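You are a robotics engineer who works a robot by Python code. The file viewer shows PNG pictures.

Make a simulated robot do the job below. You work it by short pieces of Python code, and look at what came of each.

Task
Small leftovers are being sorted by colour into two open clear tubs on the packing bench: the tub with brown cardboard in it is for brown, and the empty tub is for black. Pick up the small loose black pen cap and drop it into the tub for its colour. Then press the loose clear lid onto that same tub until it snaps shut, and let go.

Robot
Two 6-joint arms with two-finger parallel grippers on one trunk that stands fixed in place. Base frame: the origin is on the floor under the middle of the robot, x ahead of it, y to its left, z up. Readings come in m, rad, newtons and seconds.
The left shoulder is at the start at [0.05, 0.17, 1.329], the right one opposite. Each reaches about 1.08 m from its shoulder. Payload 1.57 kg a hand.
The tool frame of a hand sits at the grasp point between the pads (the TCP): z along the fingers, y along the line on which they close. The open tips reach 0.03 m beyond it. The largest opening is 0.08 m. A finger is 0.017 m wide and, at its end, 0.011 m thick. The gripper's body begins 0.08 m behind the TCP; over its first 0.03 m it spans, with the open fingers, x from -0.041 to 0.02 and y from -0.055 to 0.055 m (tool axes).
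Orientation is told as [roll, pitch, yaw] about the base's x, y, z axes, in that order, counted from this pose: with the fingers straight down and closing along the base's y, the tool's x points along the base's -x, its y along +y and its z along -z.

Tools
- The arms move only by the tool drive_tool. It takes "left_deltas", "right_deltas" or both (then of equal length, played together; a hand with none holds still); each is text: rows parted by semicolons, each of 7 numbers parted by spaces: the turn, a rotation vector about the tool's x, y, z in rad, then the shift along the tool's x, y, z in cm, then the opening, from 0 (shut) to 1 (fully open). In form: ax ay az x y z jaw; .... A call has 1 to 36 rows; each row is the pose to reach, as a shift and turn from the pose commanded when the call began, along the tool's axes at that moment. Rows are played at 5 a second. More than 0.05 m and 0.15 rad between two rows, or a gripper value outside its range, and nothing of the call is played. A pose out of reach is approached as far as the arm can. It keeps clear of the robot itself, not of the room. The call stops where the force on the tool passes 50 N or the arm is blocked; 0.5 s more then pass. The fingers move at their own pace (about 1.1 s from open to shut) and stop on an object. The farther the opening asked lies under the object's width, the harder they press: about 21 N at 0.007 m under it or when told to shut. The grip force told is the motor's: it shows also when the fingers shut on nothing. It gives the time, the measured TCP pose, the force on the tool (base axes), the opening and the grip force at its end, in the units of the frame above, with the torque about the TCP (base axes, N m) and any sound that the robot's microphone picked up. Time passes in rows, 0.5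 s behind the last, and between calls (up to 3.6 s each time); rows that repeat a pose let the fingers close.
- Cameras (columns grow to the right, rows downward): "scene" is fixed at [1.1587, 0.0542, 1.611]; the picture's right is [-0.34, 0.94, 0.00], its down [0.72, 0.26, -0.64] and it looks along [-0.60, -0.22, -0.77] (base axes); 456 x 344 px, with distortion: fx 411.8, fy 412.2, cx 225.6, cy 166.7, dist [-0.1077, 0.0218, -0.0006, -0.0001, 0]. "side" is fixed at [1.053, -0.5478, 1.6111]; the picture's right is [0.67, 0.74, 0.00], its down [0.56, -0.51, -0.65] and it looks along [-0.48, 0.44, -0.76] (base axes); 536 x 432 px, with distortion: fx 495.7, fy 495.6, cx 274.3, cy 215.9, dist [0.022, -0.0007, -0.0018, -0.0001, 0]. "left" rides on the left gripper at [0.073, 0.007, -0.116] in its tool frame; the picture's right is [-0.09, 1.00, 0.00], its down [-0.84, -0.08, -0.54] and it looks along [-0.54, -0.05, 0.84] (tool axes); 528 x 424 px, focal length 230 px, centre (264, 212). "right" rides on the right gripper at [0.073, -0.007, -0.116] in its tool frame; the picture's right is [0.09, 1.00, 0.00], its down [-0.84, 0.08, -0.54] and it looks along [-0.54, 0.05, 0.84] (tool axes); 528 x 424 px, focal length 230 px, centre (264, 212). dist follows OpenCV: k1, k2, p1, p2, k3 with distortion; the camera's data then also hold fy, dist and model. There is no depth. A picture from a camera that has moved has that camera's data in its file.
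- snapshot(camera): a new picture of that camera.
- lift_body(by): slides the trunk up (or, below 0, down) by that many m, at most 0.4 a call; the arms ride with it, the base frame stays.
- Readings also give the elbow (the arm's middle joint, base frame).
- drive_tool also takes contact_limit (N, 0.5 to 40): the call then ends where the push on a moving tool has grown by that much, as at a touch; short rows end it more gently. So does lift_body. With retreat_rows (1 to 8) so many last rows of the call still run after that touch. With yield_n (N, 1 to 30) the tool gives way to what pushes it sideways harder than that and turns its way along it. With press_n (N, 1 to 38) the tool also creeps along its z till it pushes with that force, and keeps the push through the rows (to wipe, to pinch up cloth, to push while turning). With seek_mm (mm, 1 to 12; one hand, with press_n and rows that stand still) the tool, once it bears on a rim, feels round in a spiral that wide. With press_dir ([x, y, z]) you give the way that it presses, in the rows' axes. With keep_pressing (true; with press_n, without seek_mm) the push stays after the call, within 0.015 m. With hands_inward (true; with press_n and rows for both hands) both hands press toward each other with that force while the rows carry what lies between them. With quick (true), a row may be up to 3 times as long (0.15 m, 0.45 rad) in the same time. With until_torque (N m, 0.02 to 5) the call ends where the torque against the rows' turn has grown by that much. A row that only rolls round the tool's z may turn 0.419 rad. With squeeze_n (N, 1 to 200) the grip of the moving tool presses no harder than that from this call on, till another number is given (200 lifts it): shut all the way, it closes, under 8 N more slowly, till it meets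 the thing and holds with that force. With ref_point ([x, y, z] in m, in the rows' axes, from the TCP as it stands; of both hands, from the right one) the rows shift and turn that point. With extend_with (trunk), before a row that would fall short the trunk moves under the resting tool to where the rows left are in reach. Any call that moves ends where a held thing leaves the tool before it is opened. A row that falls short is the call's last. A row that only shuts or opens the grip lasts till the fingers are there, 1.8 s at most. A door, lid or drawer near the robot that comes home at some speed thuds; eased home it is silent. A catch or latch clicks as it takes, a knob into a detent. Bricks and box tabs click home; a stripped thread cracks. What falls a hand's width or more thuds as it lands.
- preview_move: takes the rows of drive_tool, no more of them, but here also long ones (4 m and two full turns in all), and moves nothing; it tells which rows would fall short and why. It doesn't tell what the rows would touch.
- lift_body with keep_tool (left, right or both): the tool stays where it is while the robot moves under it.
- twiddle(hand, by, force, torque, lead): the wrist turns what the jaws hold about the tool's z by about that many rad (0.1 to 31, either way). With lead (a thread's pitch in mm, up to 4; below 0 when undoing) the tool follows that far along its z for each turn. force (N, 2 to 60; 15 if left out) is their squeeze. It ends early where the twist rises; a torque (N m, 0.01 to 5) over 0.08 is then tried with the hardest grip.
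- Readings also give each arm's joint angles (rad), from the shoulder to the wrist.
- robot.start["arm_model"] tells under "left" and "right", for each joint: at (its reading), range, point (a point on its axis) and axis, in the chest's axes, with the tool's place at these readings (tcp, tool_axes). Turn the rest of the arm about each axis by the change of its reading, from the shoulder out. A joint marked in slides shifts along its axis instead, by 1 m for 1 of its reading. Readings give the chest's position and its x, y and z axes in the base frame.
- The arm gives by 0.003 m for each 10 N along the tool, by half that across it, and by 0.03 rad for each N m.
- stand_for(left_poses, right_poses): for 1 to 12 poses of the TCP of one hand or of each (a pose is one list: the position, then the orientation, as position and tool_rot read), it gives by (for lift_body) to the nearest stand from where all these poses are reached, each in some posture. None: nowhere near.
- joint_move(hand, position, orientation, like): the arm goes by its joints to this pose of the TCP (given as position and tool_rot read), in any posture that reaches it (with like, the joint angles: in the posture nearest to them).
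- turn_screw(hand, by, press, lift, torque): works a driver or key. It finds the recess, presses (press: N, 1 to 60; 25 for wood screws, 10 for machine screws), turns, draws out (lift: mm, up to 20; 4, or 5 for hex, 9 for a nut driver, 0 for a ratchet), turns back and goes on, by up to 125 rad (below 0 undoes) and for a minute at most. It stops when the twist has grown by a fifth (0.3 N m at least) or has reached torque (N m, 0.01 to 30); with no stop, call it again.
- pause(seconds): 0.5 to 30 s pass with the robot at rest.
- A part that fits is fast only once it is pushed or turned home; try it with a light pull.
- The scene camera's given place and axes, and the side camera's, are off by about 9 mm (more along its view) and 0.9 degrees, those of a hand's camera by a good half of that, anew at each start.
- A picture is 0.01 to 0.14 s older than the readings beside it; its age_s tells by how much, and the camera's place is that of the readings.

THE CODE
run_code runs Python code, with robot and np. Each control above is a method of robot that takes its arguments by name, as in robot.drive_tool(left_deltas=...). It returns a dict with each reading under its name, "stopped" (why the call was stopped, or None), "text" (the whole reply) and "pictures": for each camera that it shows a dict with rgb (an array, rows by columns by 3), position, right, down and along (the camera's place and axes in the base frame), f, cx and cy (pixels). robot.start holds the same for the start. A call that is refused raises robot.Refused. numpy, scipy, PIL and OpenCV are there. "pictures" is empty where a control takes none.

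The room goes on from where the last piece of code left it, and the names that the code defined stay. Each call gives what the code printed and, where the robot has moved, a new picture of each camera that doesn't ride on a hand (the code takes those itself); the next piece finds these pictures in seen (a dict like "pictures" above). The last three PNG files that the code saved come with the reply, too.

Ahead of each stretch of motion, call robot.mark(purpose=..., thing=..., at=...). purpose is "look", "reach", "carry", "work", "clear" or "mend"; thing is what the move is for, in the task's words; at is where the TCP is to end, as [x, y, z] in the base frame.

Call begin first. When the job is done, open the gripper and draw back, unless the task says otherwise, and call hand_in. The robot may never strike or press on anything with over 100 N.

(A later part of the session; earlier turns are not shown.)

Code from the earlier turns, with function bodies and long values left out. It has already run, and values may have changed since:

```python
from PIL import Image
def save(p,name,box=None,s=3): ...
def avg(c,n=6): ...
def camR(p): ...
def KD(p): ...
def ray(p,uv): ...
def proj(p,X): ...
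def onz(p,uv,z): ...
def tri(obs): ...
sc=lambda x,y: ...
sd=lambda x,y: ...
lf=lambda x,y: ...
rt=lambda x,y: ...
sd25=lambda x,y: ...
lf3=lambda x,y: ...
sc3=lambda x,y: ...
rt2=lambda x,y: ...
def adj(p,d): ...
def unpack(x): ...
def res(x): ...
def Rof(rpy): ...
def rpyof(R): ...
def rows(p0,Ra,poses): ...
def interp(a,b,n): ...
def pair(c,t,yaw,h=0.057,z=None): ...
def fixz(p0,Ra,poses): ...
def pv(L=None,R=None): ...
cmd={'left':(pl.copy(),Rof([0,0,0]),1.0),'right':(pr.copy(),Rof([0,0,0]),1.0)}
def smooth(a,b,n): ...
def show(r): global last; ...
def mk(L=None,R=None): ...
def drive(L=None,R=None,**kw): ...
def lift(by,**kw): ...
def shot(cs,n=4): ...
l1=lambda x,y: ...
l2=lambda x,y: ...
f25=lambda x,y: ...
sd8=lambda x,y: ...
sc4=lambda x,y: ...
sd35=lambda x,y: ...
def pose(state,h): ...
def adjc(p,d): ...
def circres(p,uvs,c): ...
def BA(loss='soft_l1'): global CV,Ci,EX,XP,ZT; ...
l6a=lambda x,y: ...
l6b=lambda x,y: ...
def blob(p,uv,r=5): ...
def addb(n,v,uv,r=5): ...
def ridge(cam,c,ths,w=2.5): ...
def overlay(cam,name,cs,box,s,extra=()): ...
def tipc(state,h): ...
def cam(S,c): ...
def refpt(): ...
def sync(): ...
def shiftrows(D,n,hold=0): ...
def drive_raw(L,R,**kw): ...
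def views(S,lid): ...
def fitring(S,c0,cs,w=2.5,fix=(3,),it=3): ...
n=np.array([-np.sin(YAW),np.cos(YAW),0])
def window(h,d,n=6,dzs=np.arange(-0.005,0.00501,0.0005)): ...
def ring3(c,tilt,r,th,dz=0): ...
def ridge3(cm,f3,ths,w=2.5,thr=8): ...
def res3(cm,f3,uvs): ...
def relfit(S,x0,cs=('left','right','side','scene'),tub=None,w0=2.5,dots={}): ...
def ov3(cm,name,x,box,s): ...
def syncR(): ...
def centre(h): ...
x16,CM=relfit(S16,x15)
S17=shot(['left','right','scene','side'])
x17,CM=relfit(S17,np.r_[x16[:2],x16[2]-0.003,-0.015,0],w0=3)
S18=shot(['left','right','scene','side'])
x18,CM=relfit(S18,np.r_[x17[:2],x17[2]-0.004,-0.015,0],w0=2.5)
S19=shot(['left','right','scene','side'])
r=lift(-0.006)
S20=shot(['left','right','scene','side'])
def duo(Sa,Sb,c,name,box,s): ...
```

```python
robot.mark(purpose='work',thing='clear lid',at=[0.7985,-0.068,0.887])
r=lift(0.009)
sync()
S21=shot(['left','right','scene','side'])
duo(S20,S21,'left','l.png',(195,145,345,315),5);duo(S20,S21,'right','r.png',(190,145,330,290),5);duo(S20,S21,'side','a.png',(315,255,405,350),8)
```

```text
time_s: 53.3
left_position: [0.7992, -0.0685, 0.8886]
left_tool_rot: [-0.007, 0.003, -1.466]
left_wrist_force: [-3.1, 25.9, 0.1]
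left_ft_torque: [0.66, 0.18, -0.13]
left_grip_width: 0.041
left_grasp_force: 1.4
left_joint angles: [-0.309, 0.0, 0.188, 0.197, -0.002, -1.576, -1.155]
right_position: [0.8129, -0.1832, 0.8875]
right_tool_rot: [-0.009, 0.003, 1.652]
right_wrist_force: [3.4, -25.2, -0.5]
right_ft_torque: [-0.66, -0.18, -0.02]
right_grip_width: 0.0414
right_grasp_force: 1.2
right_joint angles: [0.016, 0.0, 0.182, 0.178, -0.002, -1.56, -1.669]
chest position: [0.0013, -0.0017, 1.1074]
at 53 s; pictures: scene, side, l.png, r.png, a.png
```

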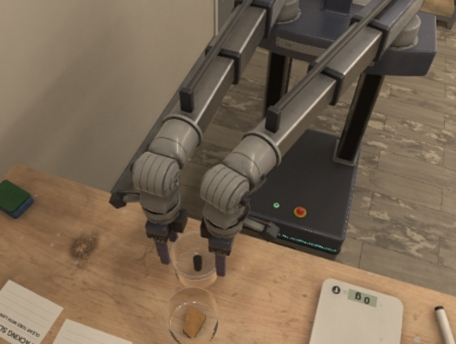

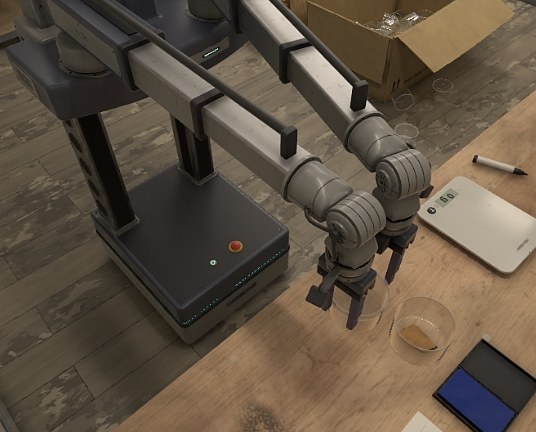

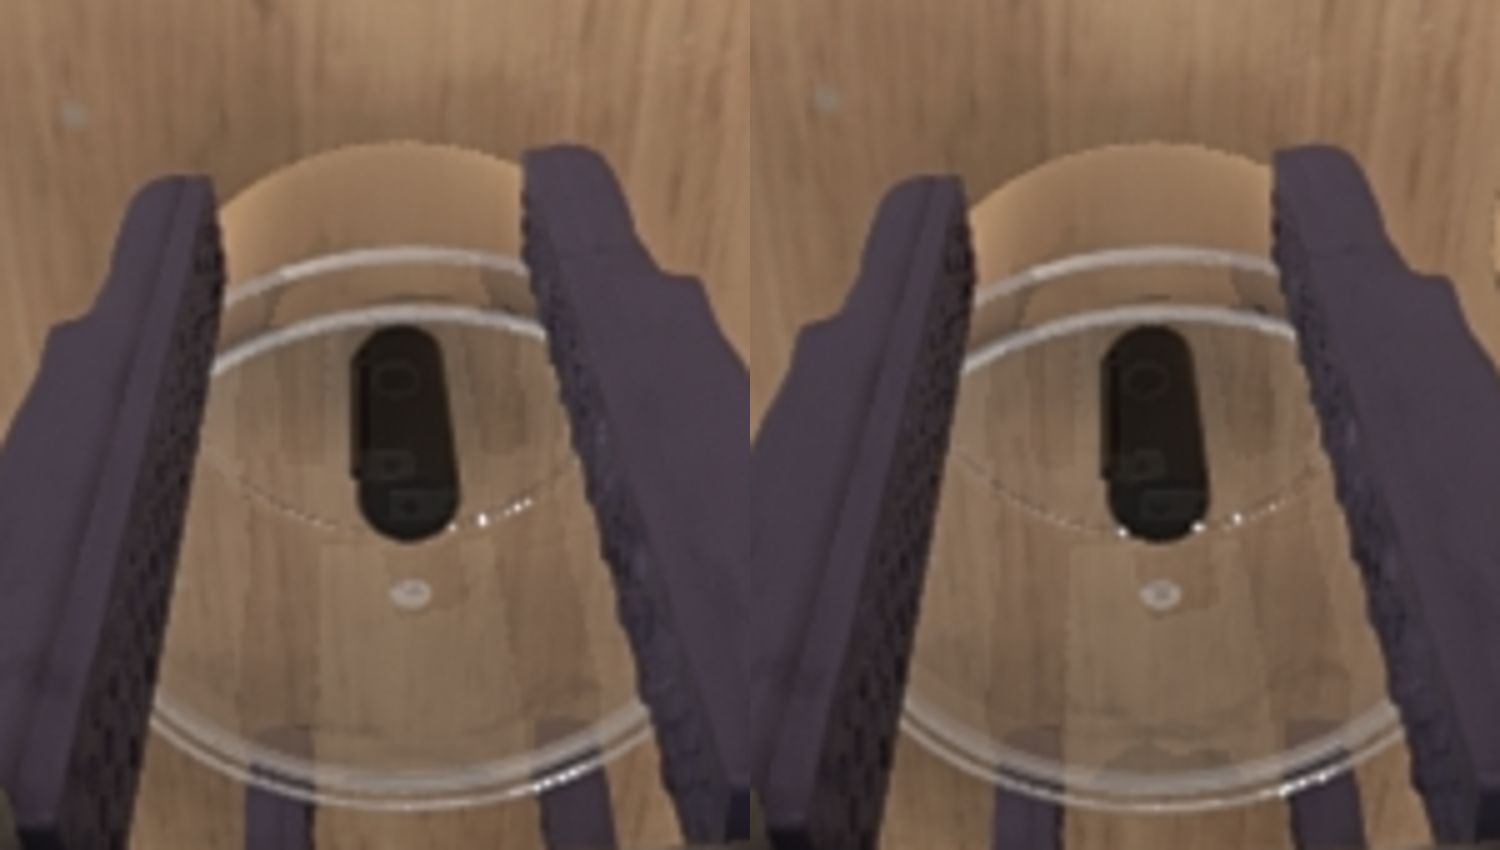

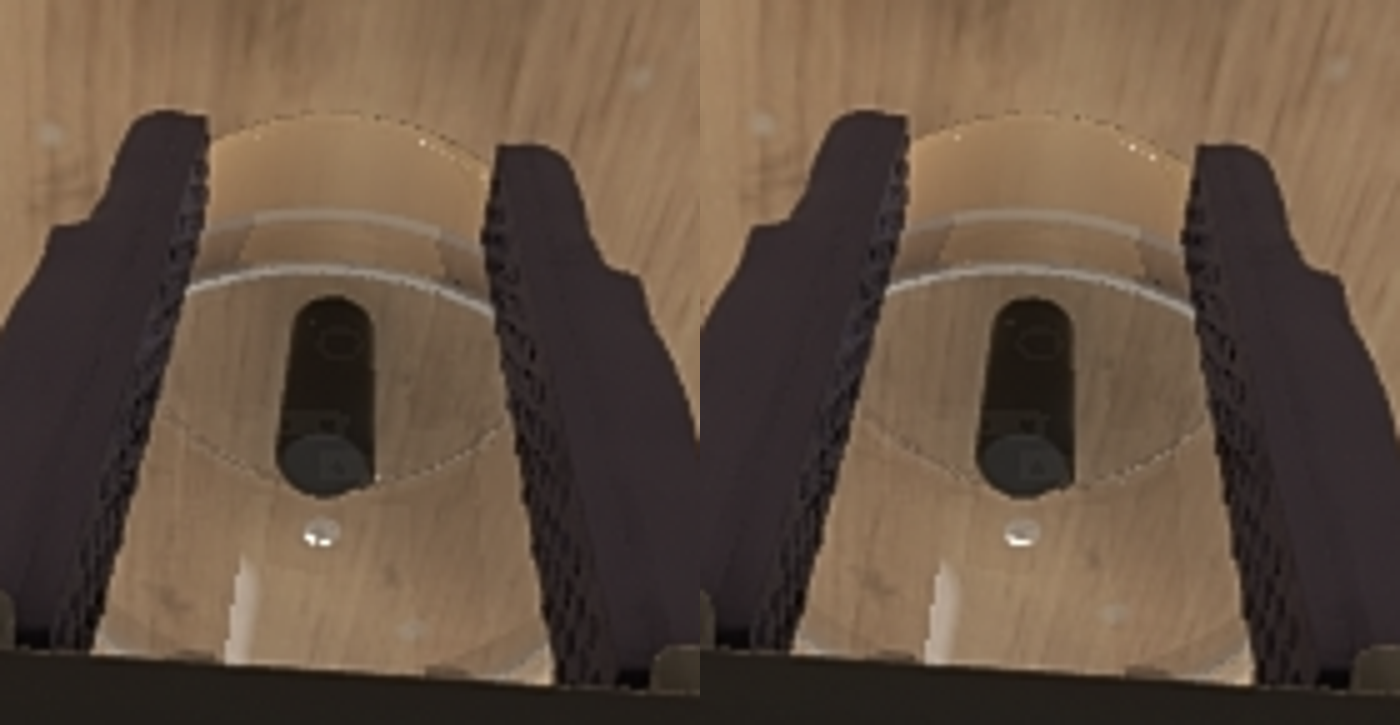

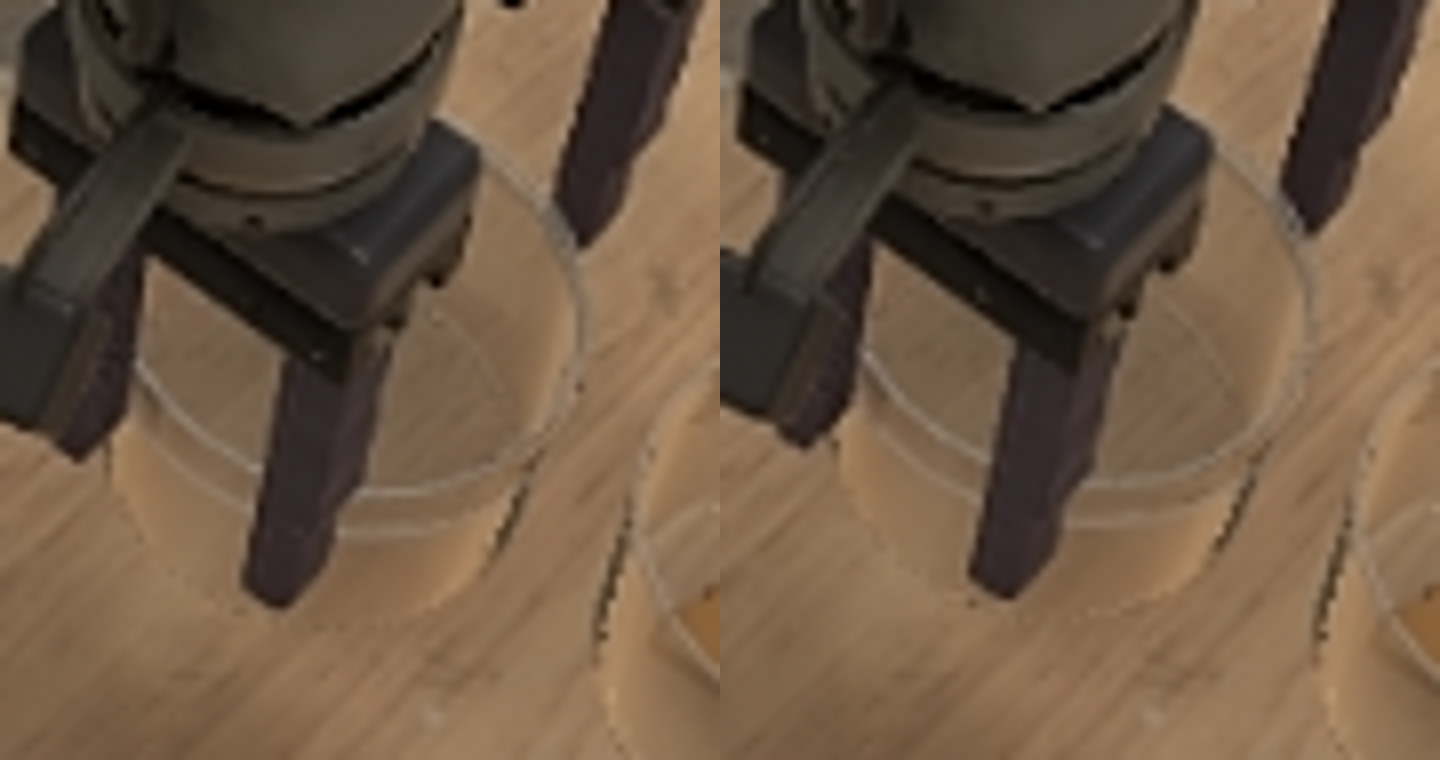

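```python
robot.mark(purpose='work',thing='clear lid',at=[0.7985,-0.068,0.881])
r=lift(-0.0073)
assert not r['stopped']
sync()
robot.mark(purpose='clear',thing='clear lid',at=[0.796,-0.046,1.02])
us=[0.15,0.4,0.7,0.92,1]; js=[0.5,0.5,0.75,1,1]
L=[(cmd['left'][0]+0.03*u*n,cmd['left'][1],j) for u,j in zip(us,js)] if isinstance(n,np.ndarray) else None
assert L is not None
Rw=[(cmd['right'][0]-0.03*u*n,cmd['right'][1],j) for u,j in zip(us,js)]
r=drive_raw(L,Rw)
gap=np.linalg.norm(np.array(r['left_position'])-r['right_position']);print(gap)
assert gap>0.135 and not r['stopped']
r=lift(0.14)
S22=shot(['left','right','scene','side'])
save(S22['left'],'l.png',(150,80,400,280),5);save(S22['side'],'a.png',(300,230,480,390),7);save(S22['scene'],'b.png',(140,200,260,344),8)
```

```text
time_s: 54.0
left_position: [0.7982, -0.0691, 0.8825]
left_tool_rot: [-0.005, 0.003, -1.467]
left_wrist_force: [-2.5, 25.5, 5.8]
left_ft_torque: [0.63, 0.18, -0.11]
left_grip_width: 0.041
left_grasp_force: 1.4
left_joint angles: [-0.309, 0.0, 0.188, 0.197, -0.002, -1.574, -1.157]
right_position: [0.8112, -0.1818, 0.8822]
right_tool_rot: [-0.011, 0.004, 1.651]
right_wrist_force: [4.0, -24.3, 5.3]
right_ft_torque: [-0.6, -0.18, -0.04]
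right_grip_width: 0.0414
right_grasp_force: 1.3
right_joint angles: [0.016, 0.0, 0.182, 0.178, -0.002, -1.56, -1.667]
chest position: [-0.0002, -0.0001, 1.101]
time_s: 55.9
left_position: [0.7971, -0.0503, 0.8794]
left_tool_rot: [0.0, -0.025, -1.468]
left_wrist_force: [-0.3, -0.4, 0.7]
left_ft_torque: [-0.01, 0.0, 0.01]
left_grip_width: 0.0797
left_grasp_force: 0.0
left_joint angles: [-0.281, 0.0, 0.185, 0.192, 0.023, -1.56, -1.187]
right_position: [0.8137, -0.2018, 0.8793]
right_tool_rot: [-0.007, -0.027, 1.657]
right_wrist_force: [-0.3, 0.3, -0.4]
right_ft_torque: [0.01, 0.0, 0.0]
right_grip_width: 0.0794
right_grasp_force: 0.0
right_joint angles: [0.049, 0.0, 0.183, 0.18, 0.026, -1.567, -1.705]
left joints allow a turn about the tool's z of: [1.745, -4.189]
right joints allow a turn about the tool's z of: [4.712, -1.222]
chest position: [0.0017, 0.0003, 1.1002]
0.15240675838032908
time_s: 58.0
left_position: [0.7988, -0.0515, 1.0198]
left_tool_rot: [0.0, -0.025, -1.468]
left_wrist_force: [0.5, 0.0, 0.2]
left_ft_torque: [0.02, -0.02, 0.01]
left_grip_width: 0.0797
left_grasp_force: 0.1
left_joint angles: [-0.281, 0.0, 0.185, 0.192, 0.023, -1.56, -1.187]
right_position: [0.8142, -0.2013, 1.0199]
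right_tool_rot: [-0.007, -0.027, 1.657]
right_wrist_force: [-0.6, 0.4, -0.6]
right_ft_torque: [-0.02, -0.02, 0.0]
right_grip_width: 0.0794
right_grasp_force: 0.0
right_joint angles: [0.047, 0.0, 0.183, 0.18, 0.026, -1.567, -1.705]
chest position: [0.0012, -0.0014, 1.2395]
at 58 s; pictures: scene, side, l.png, a.png, b.png
```

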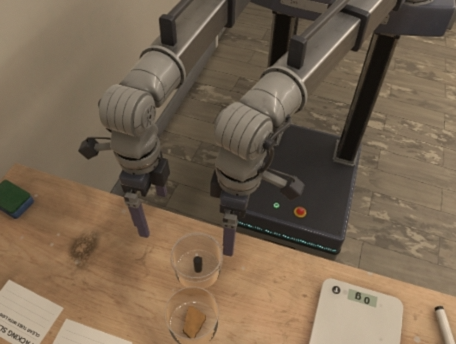

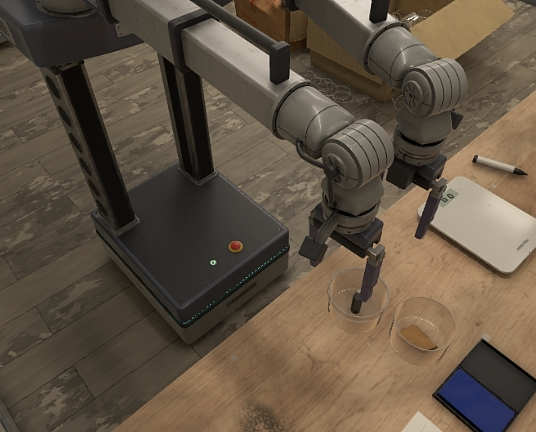

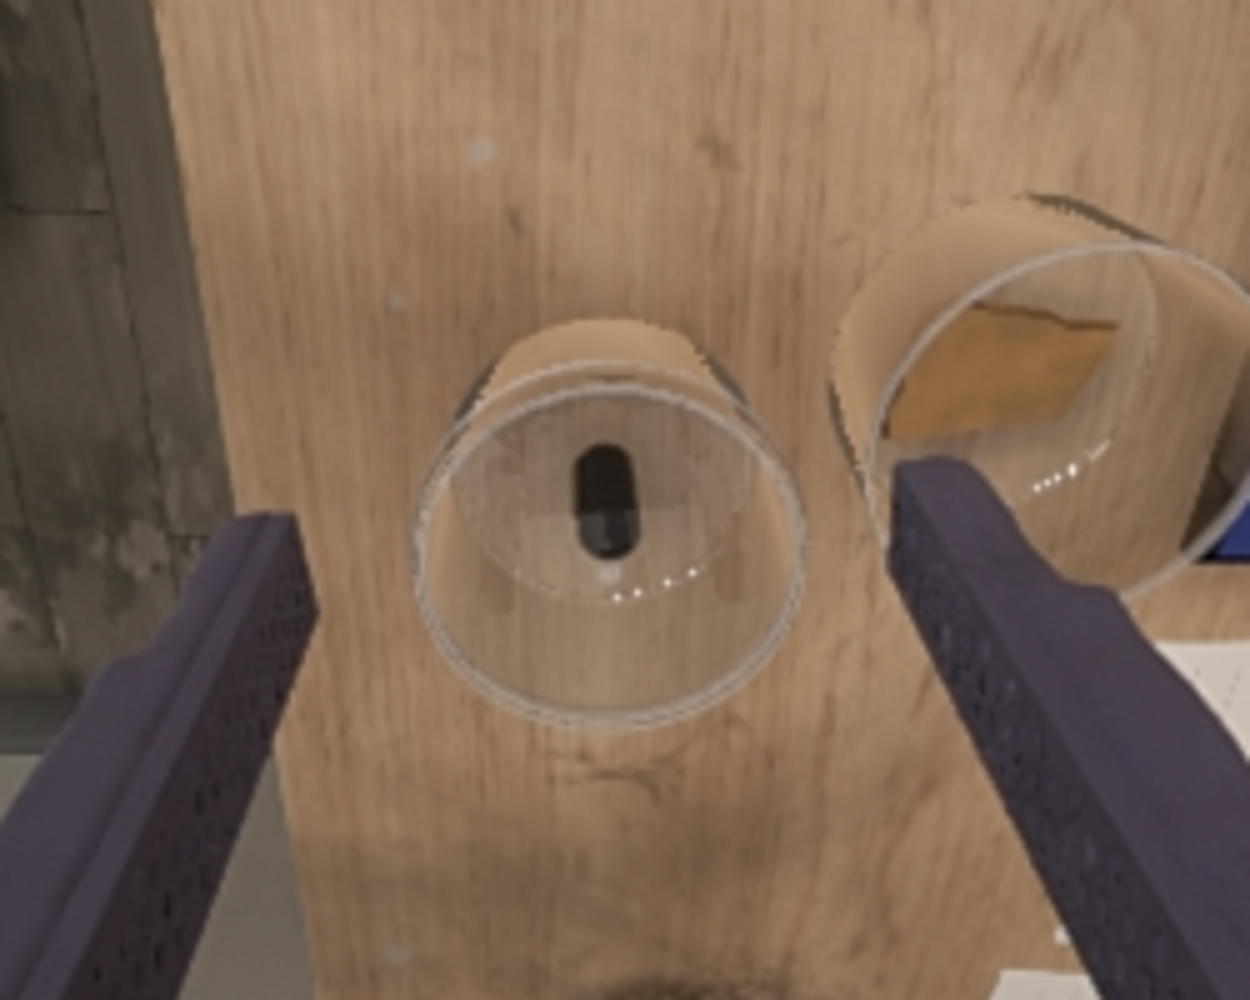

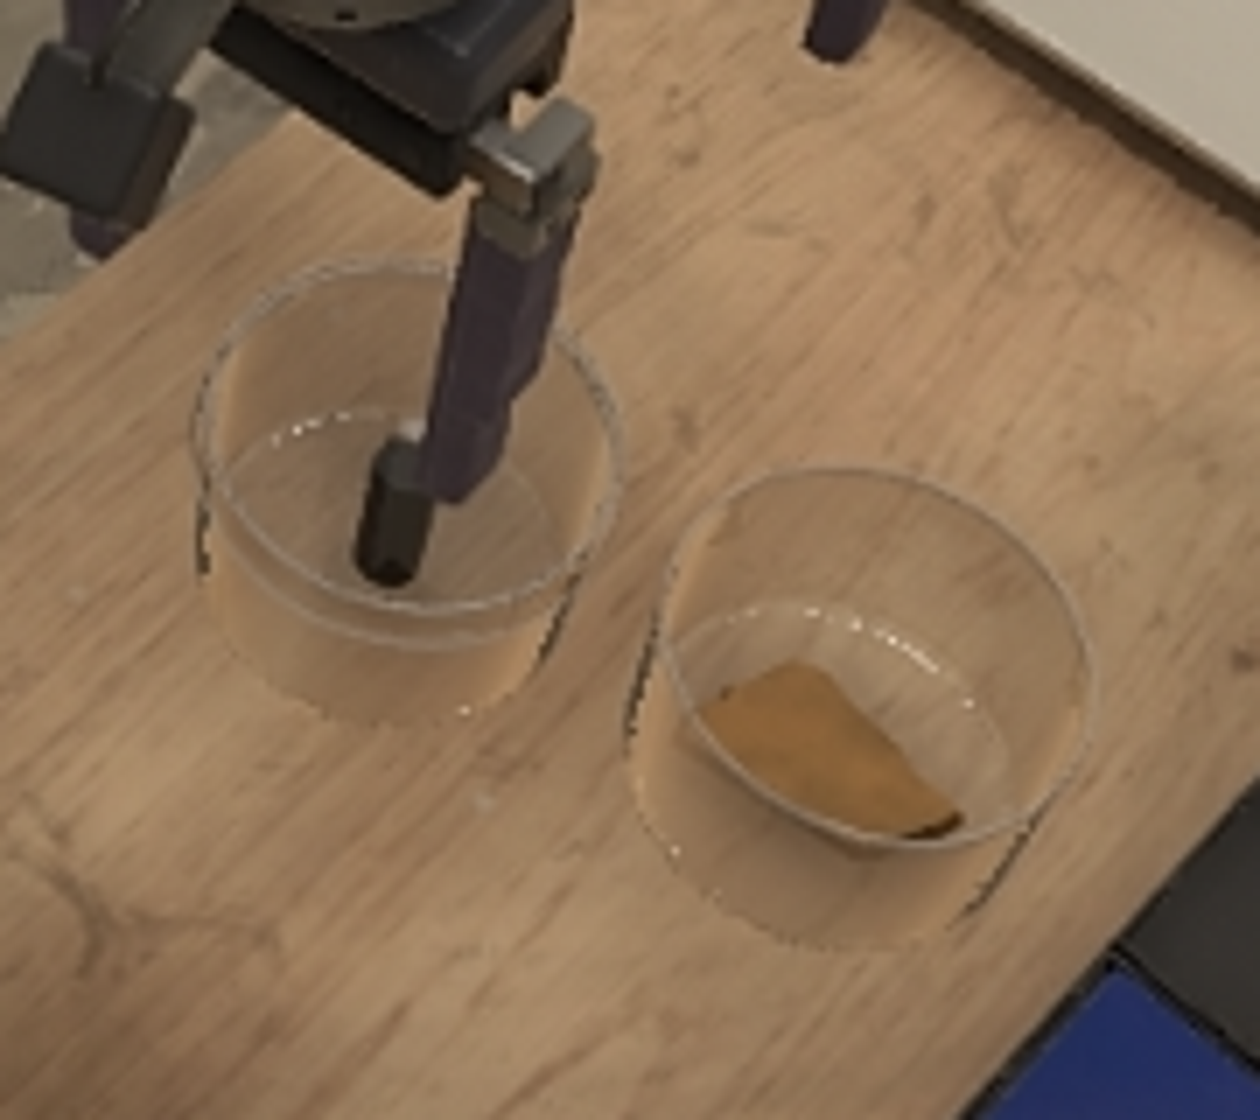

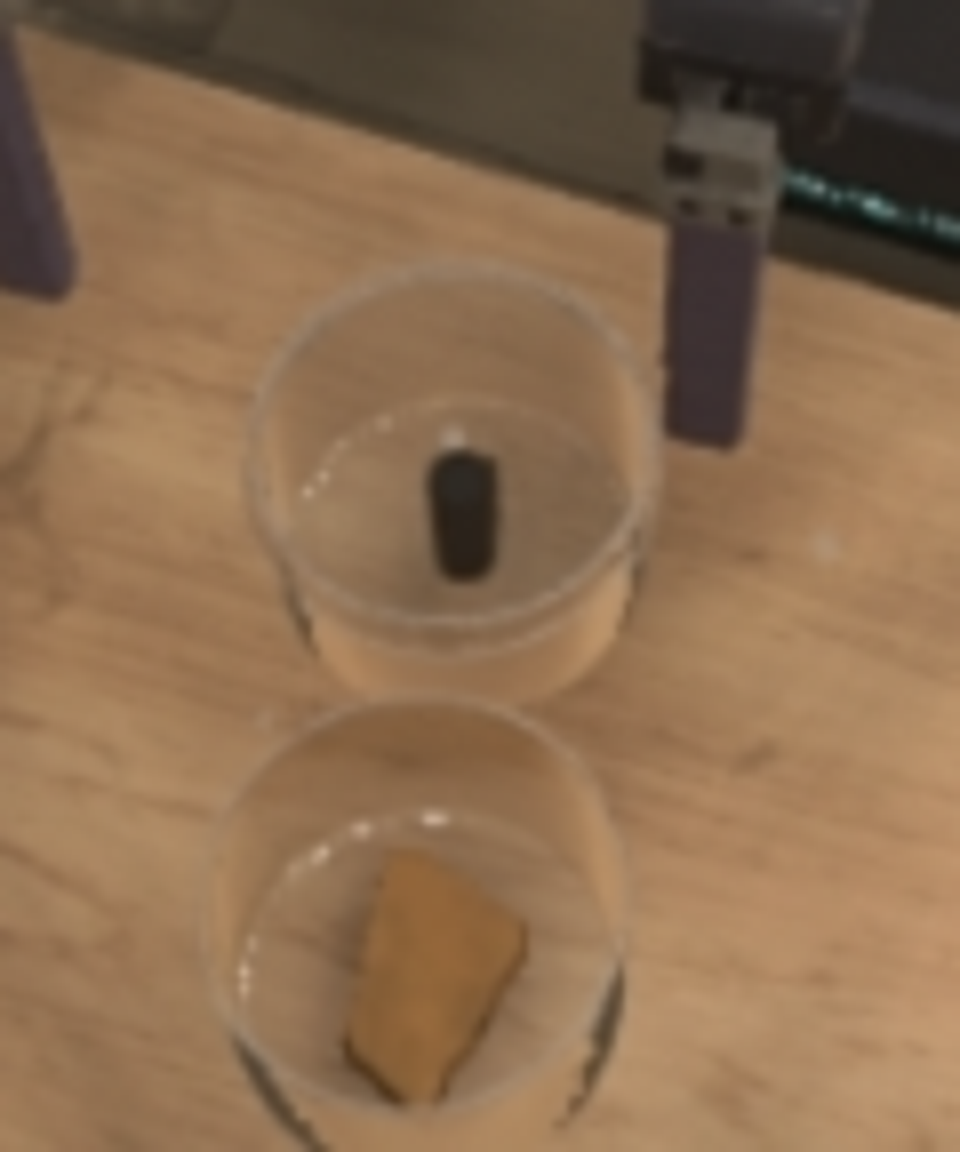

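Request:
hand_in()

```text
Handed in.
```

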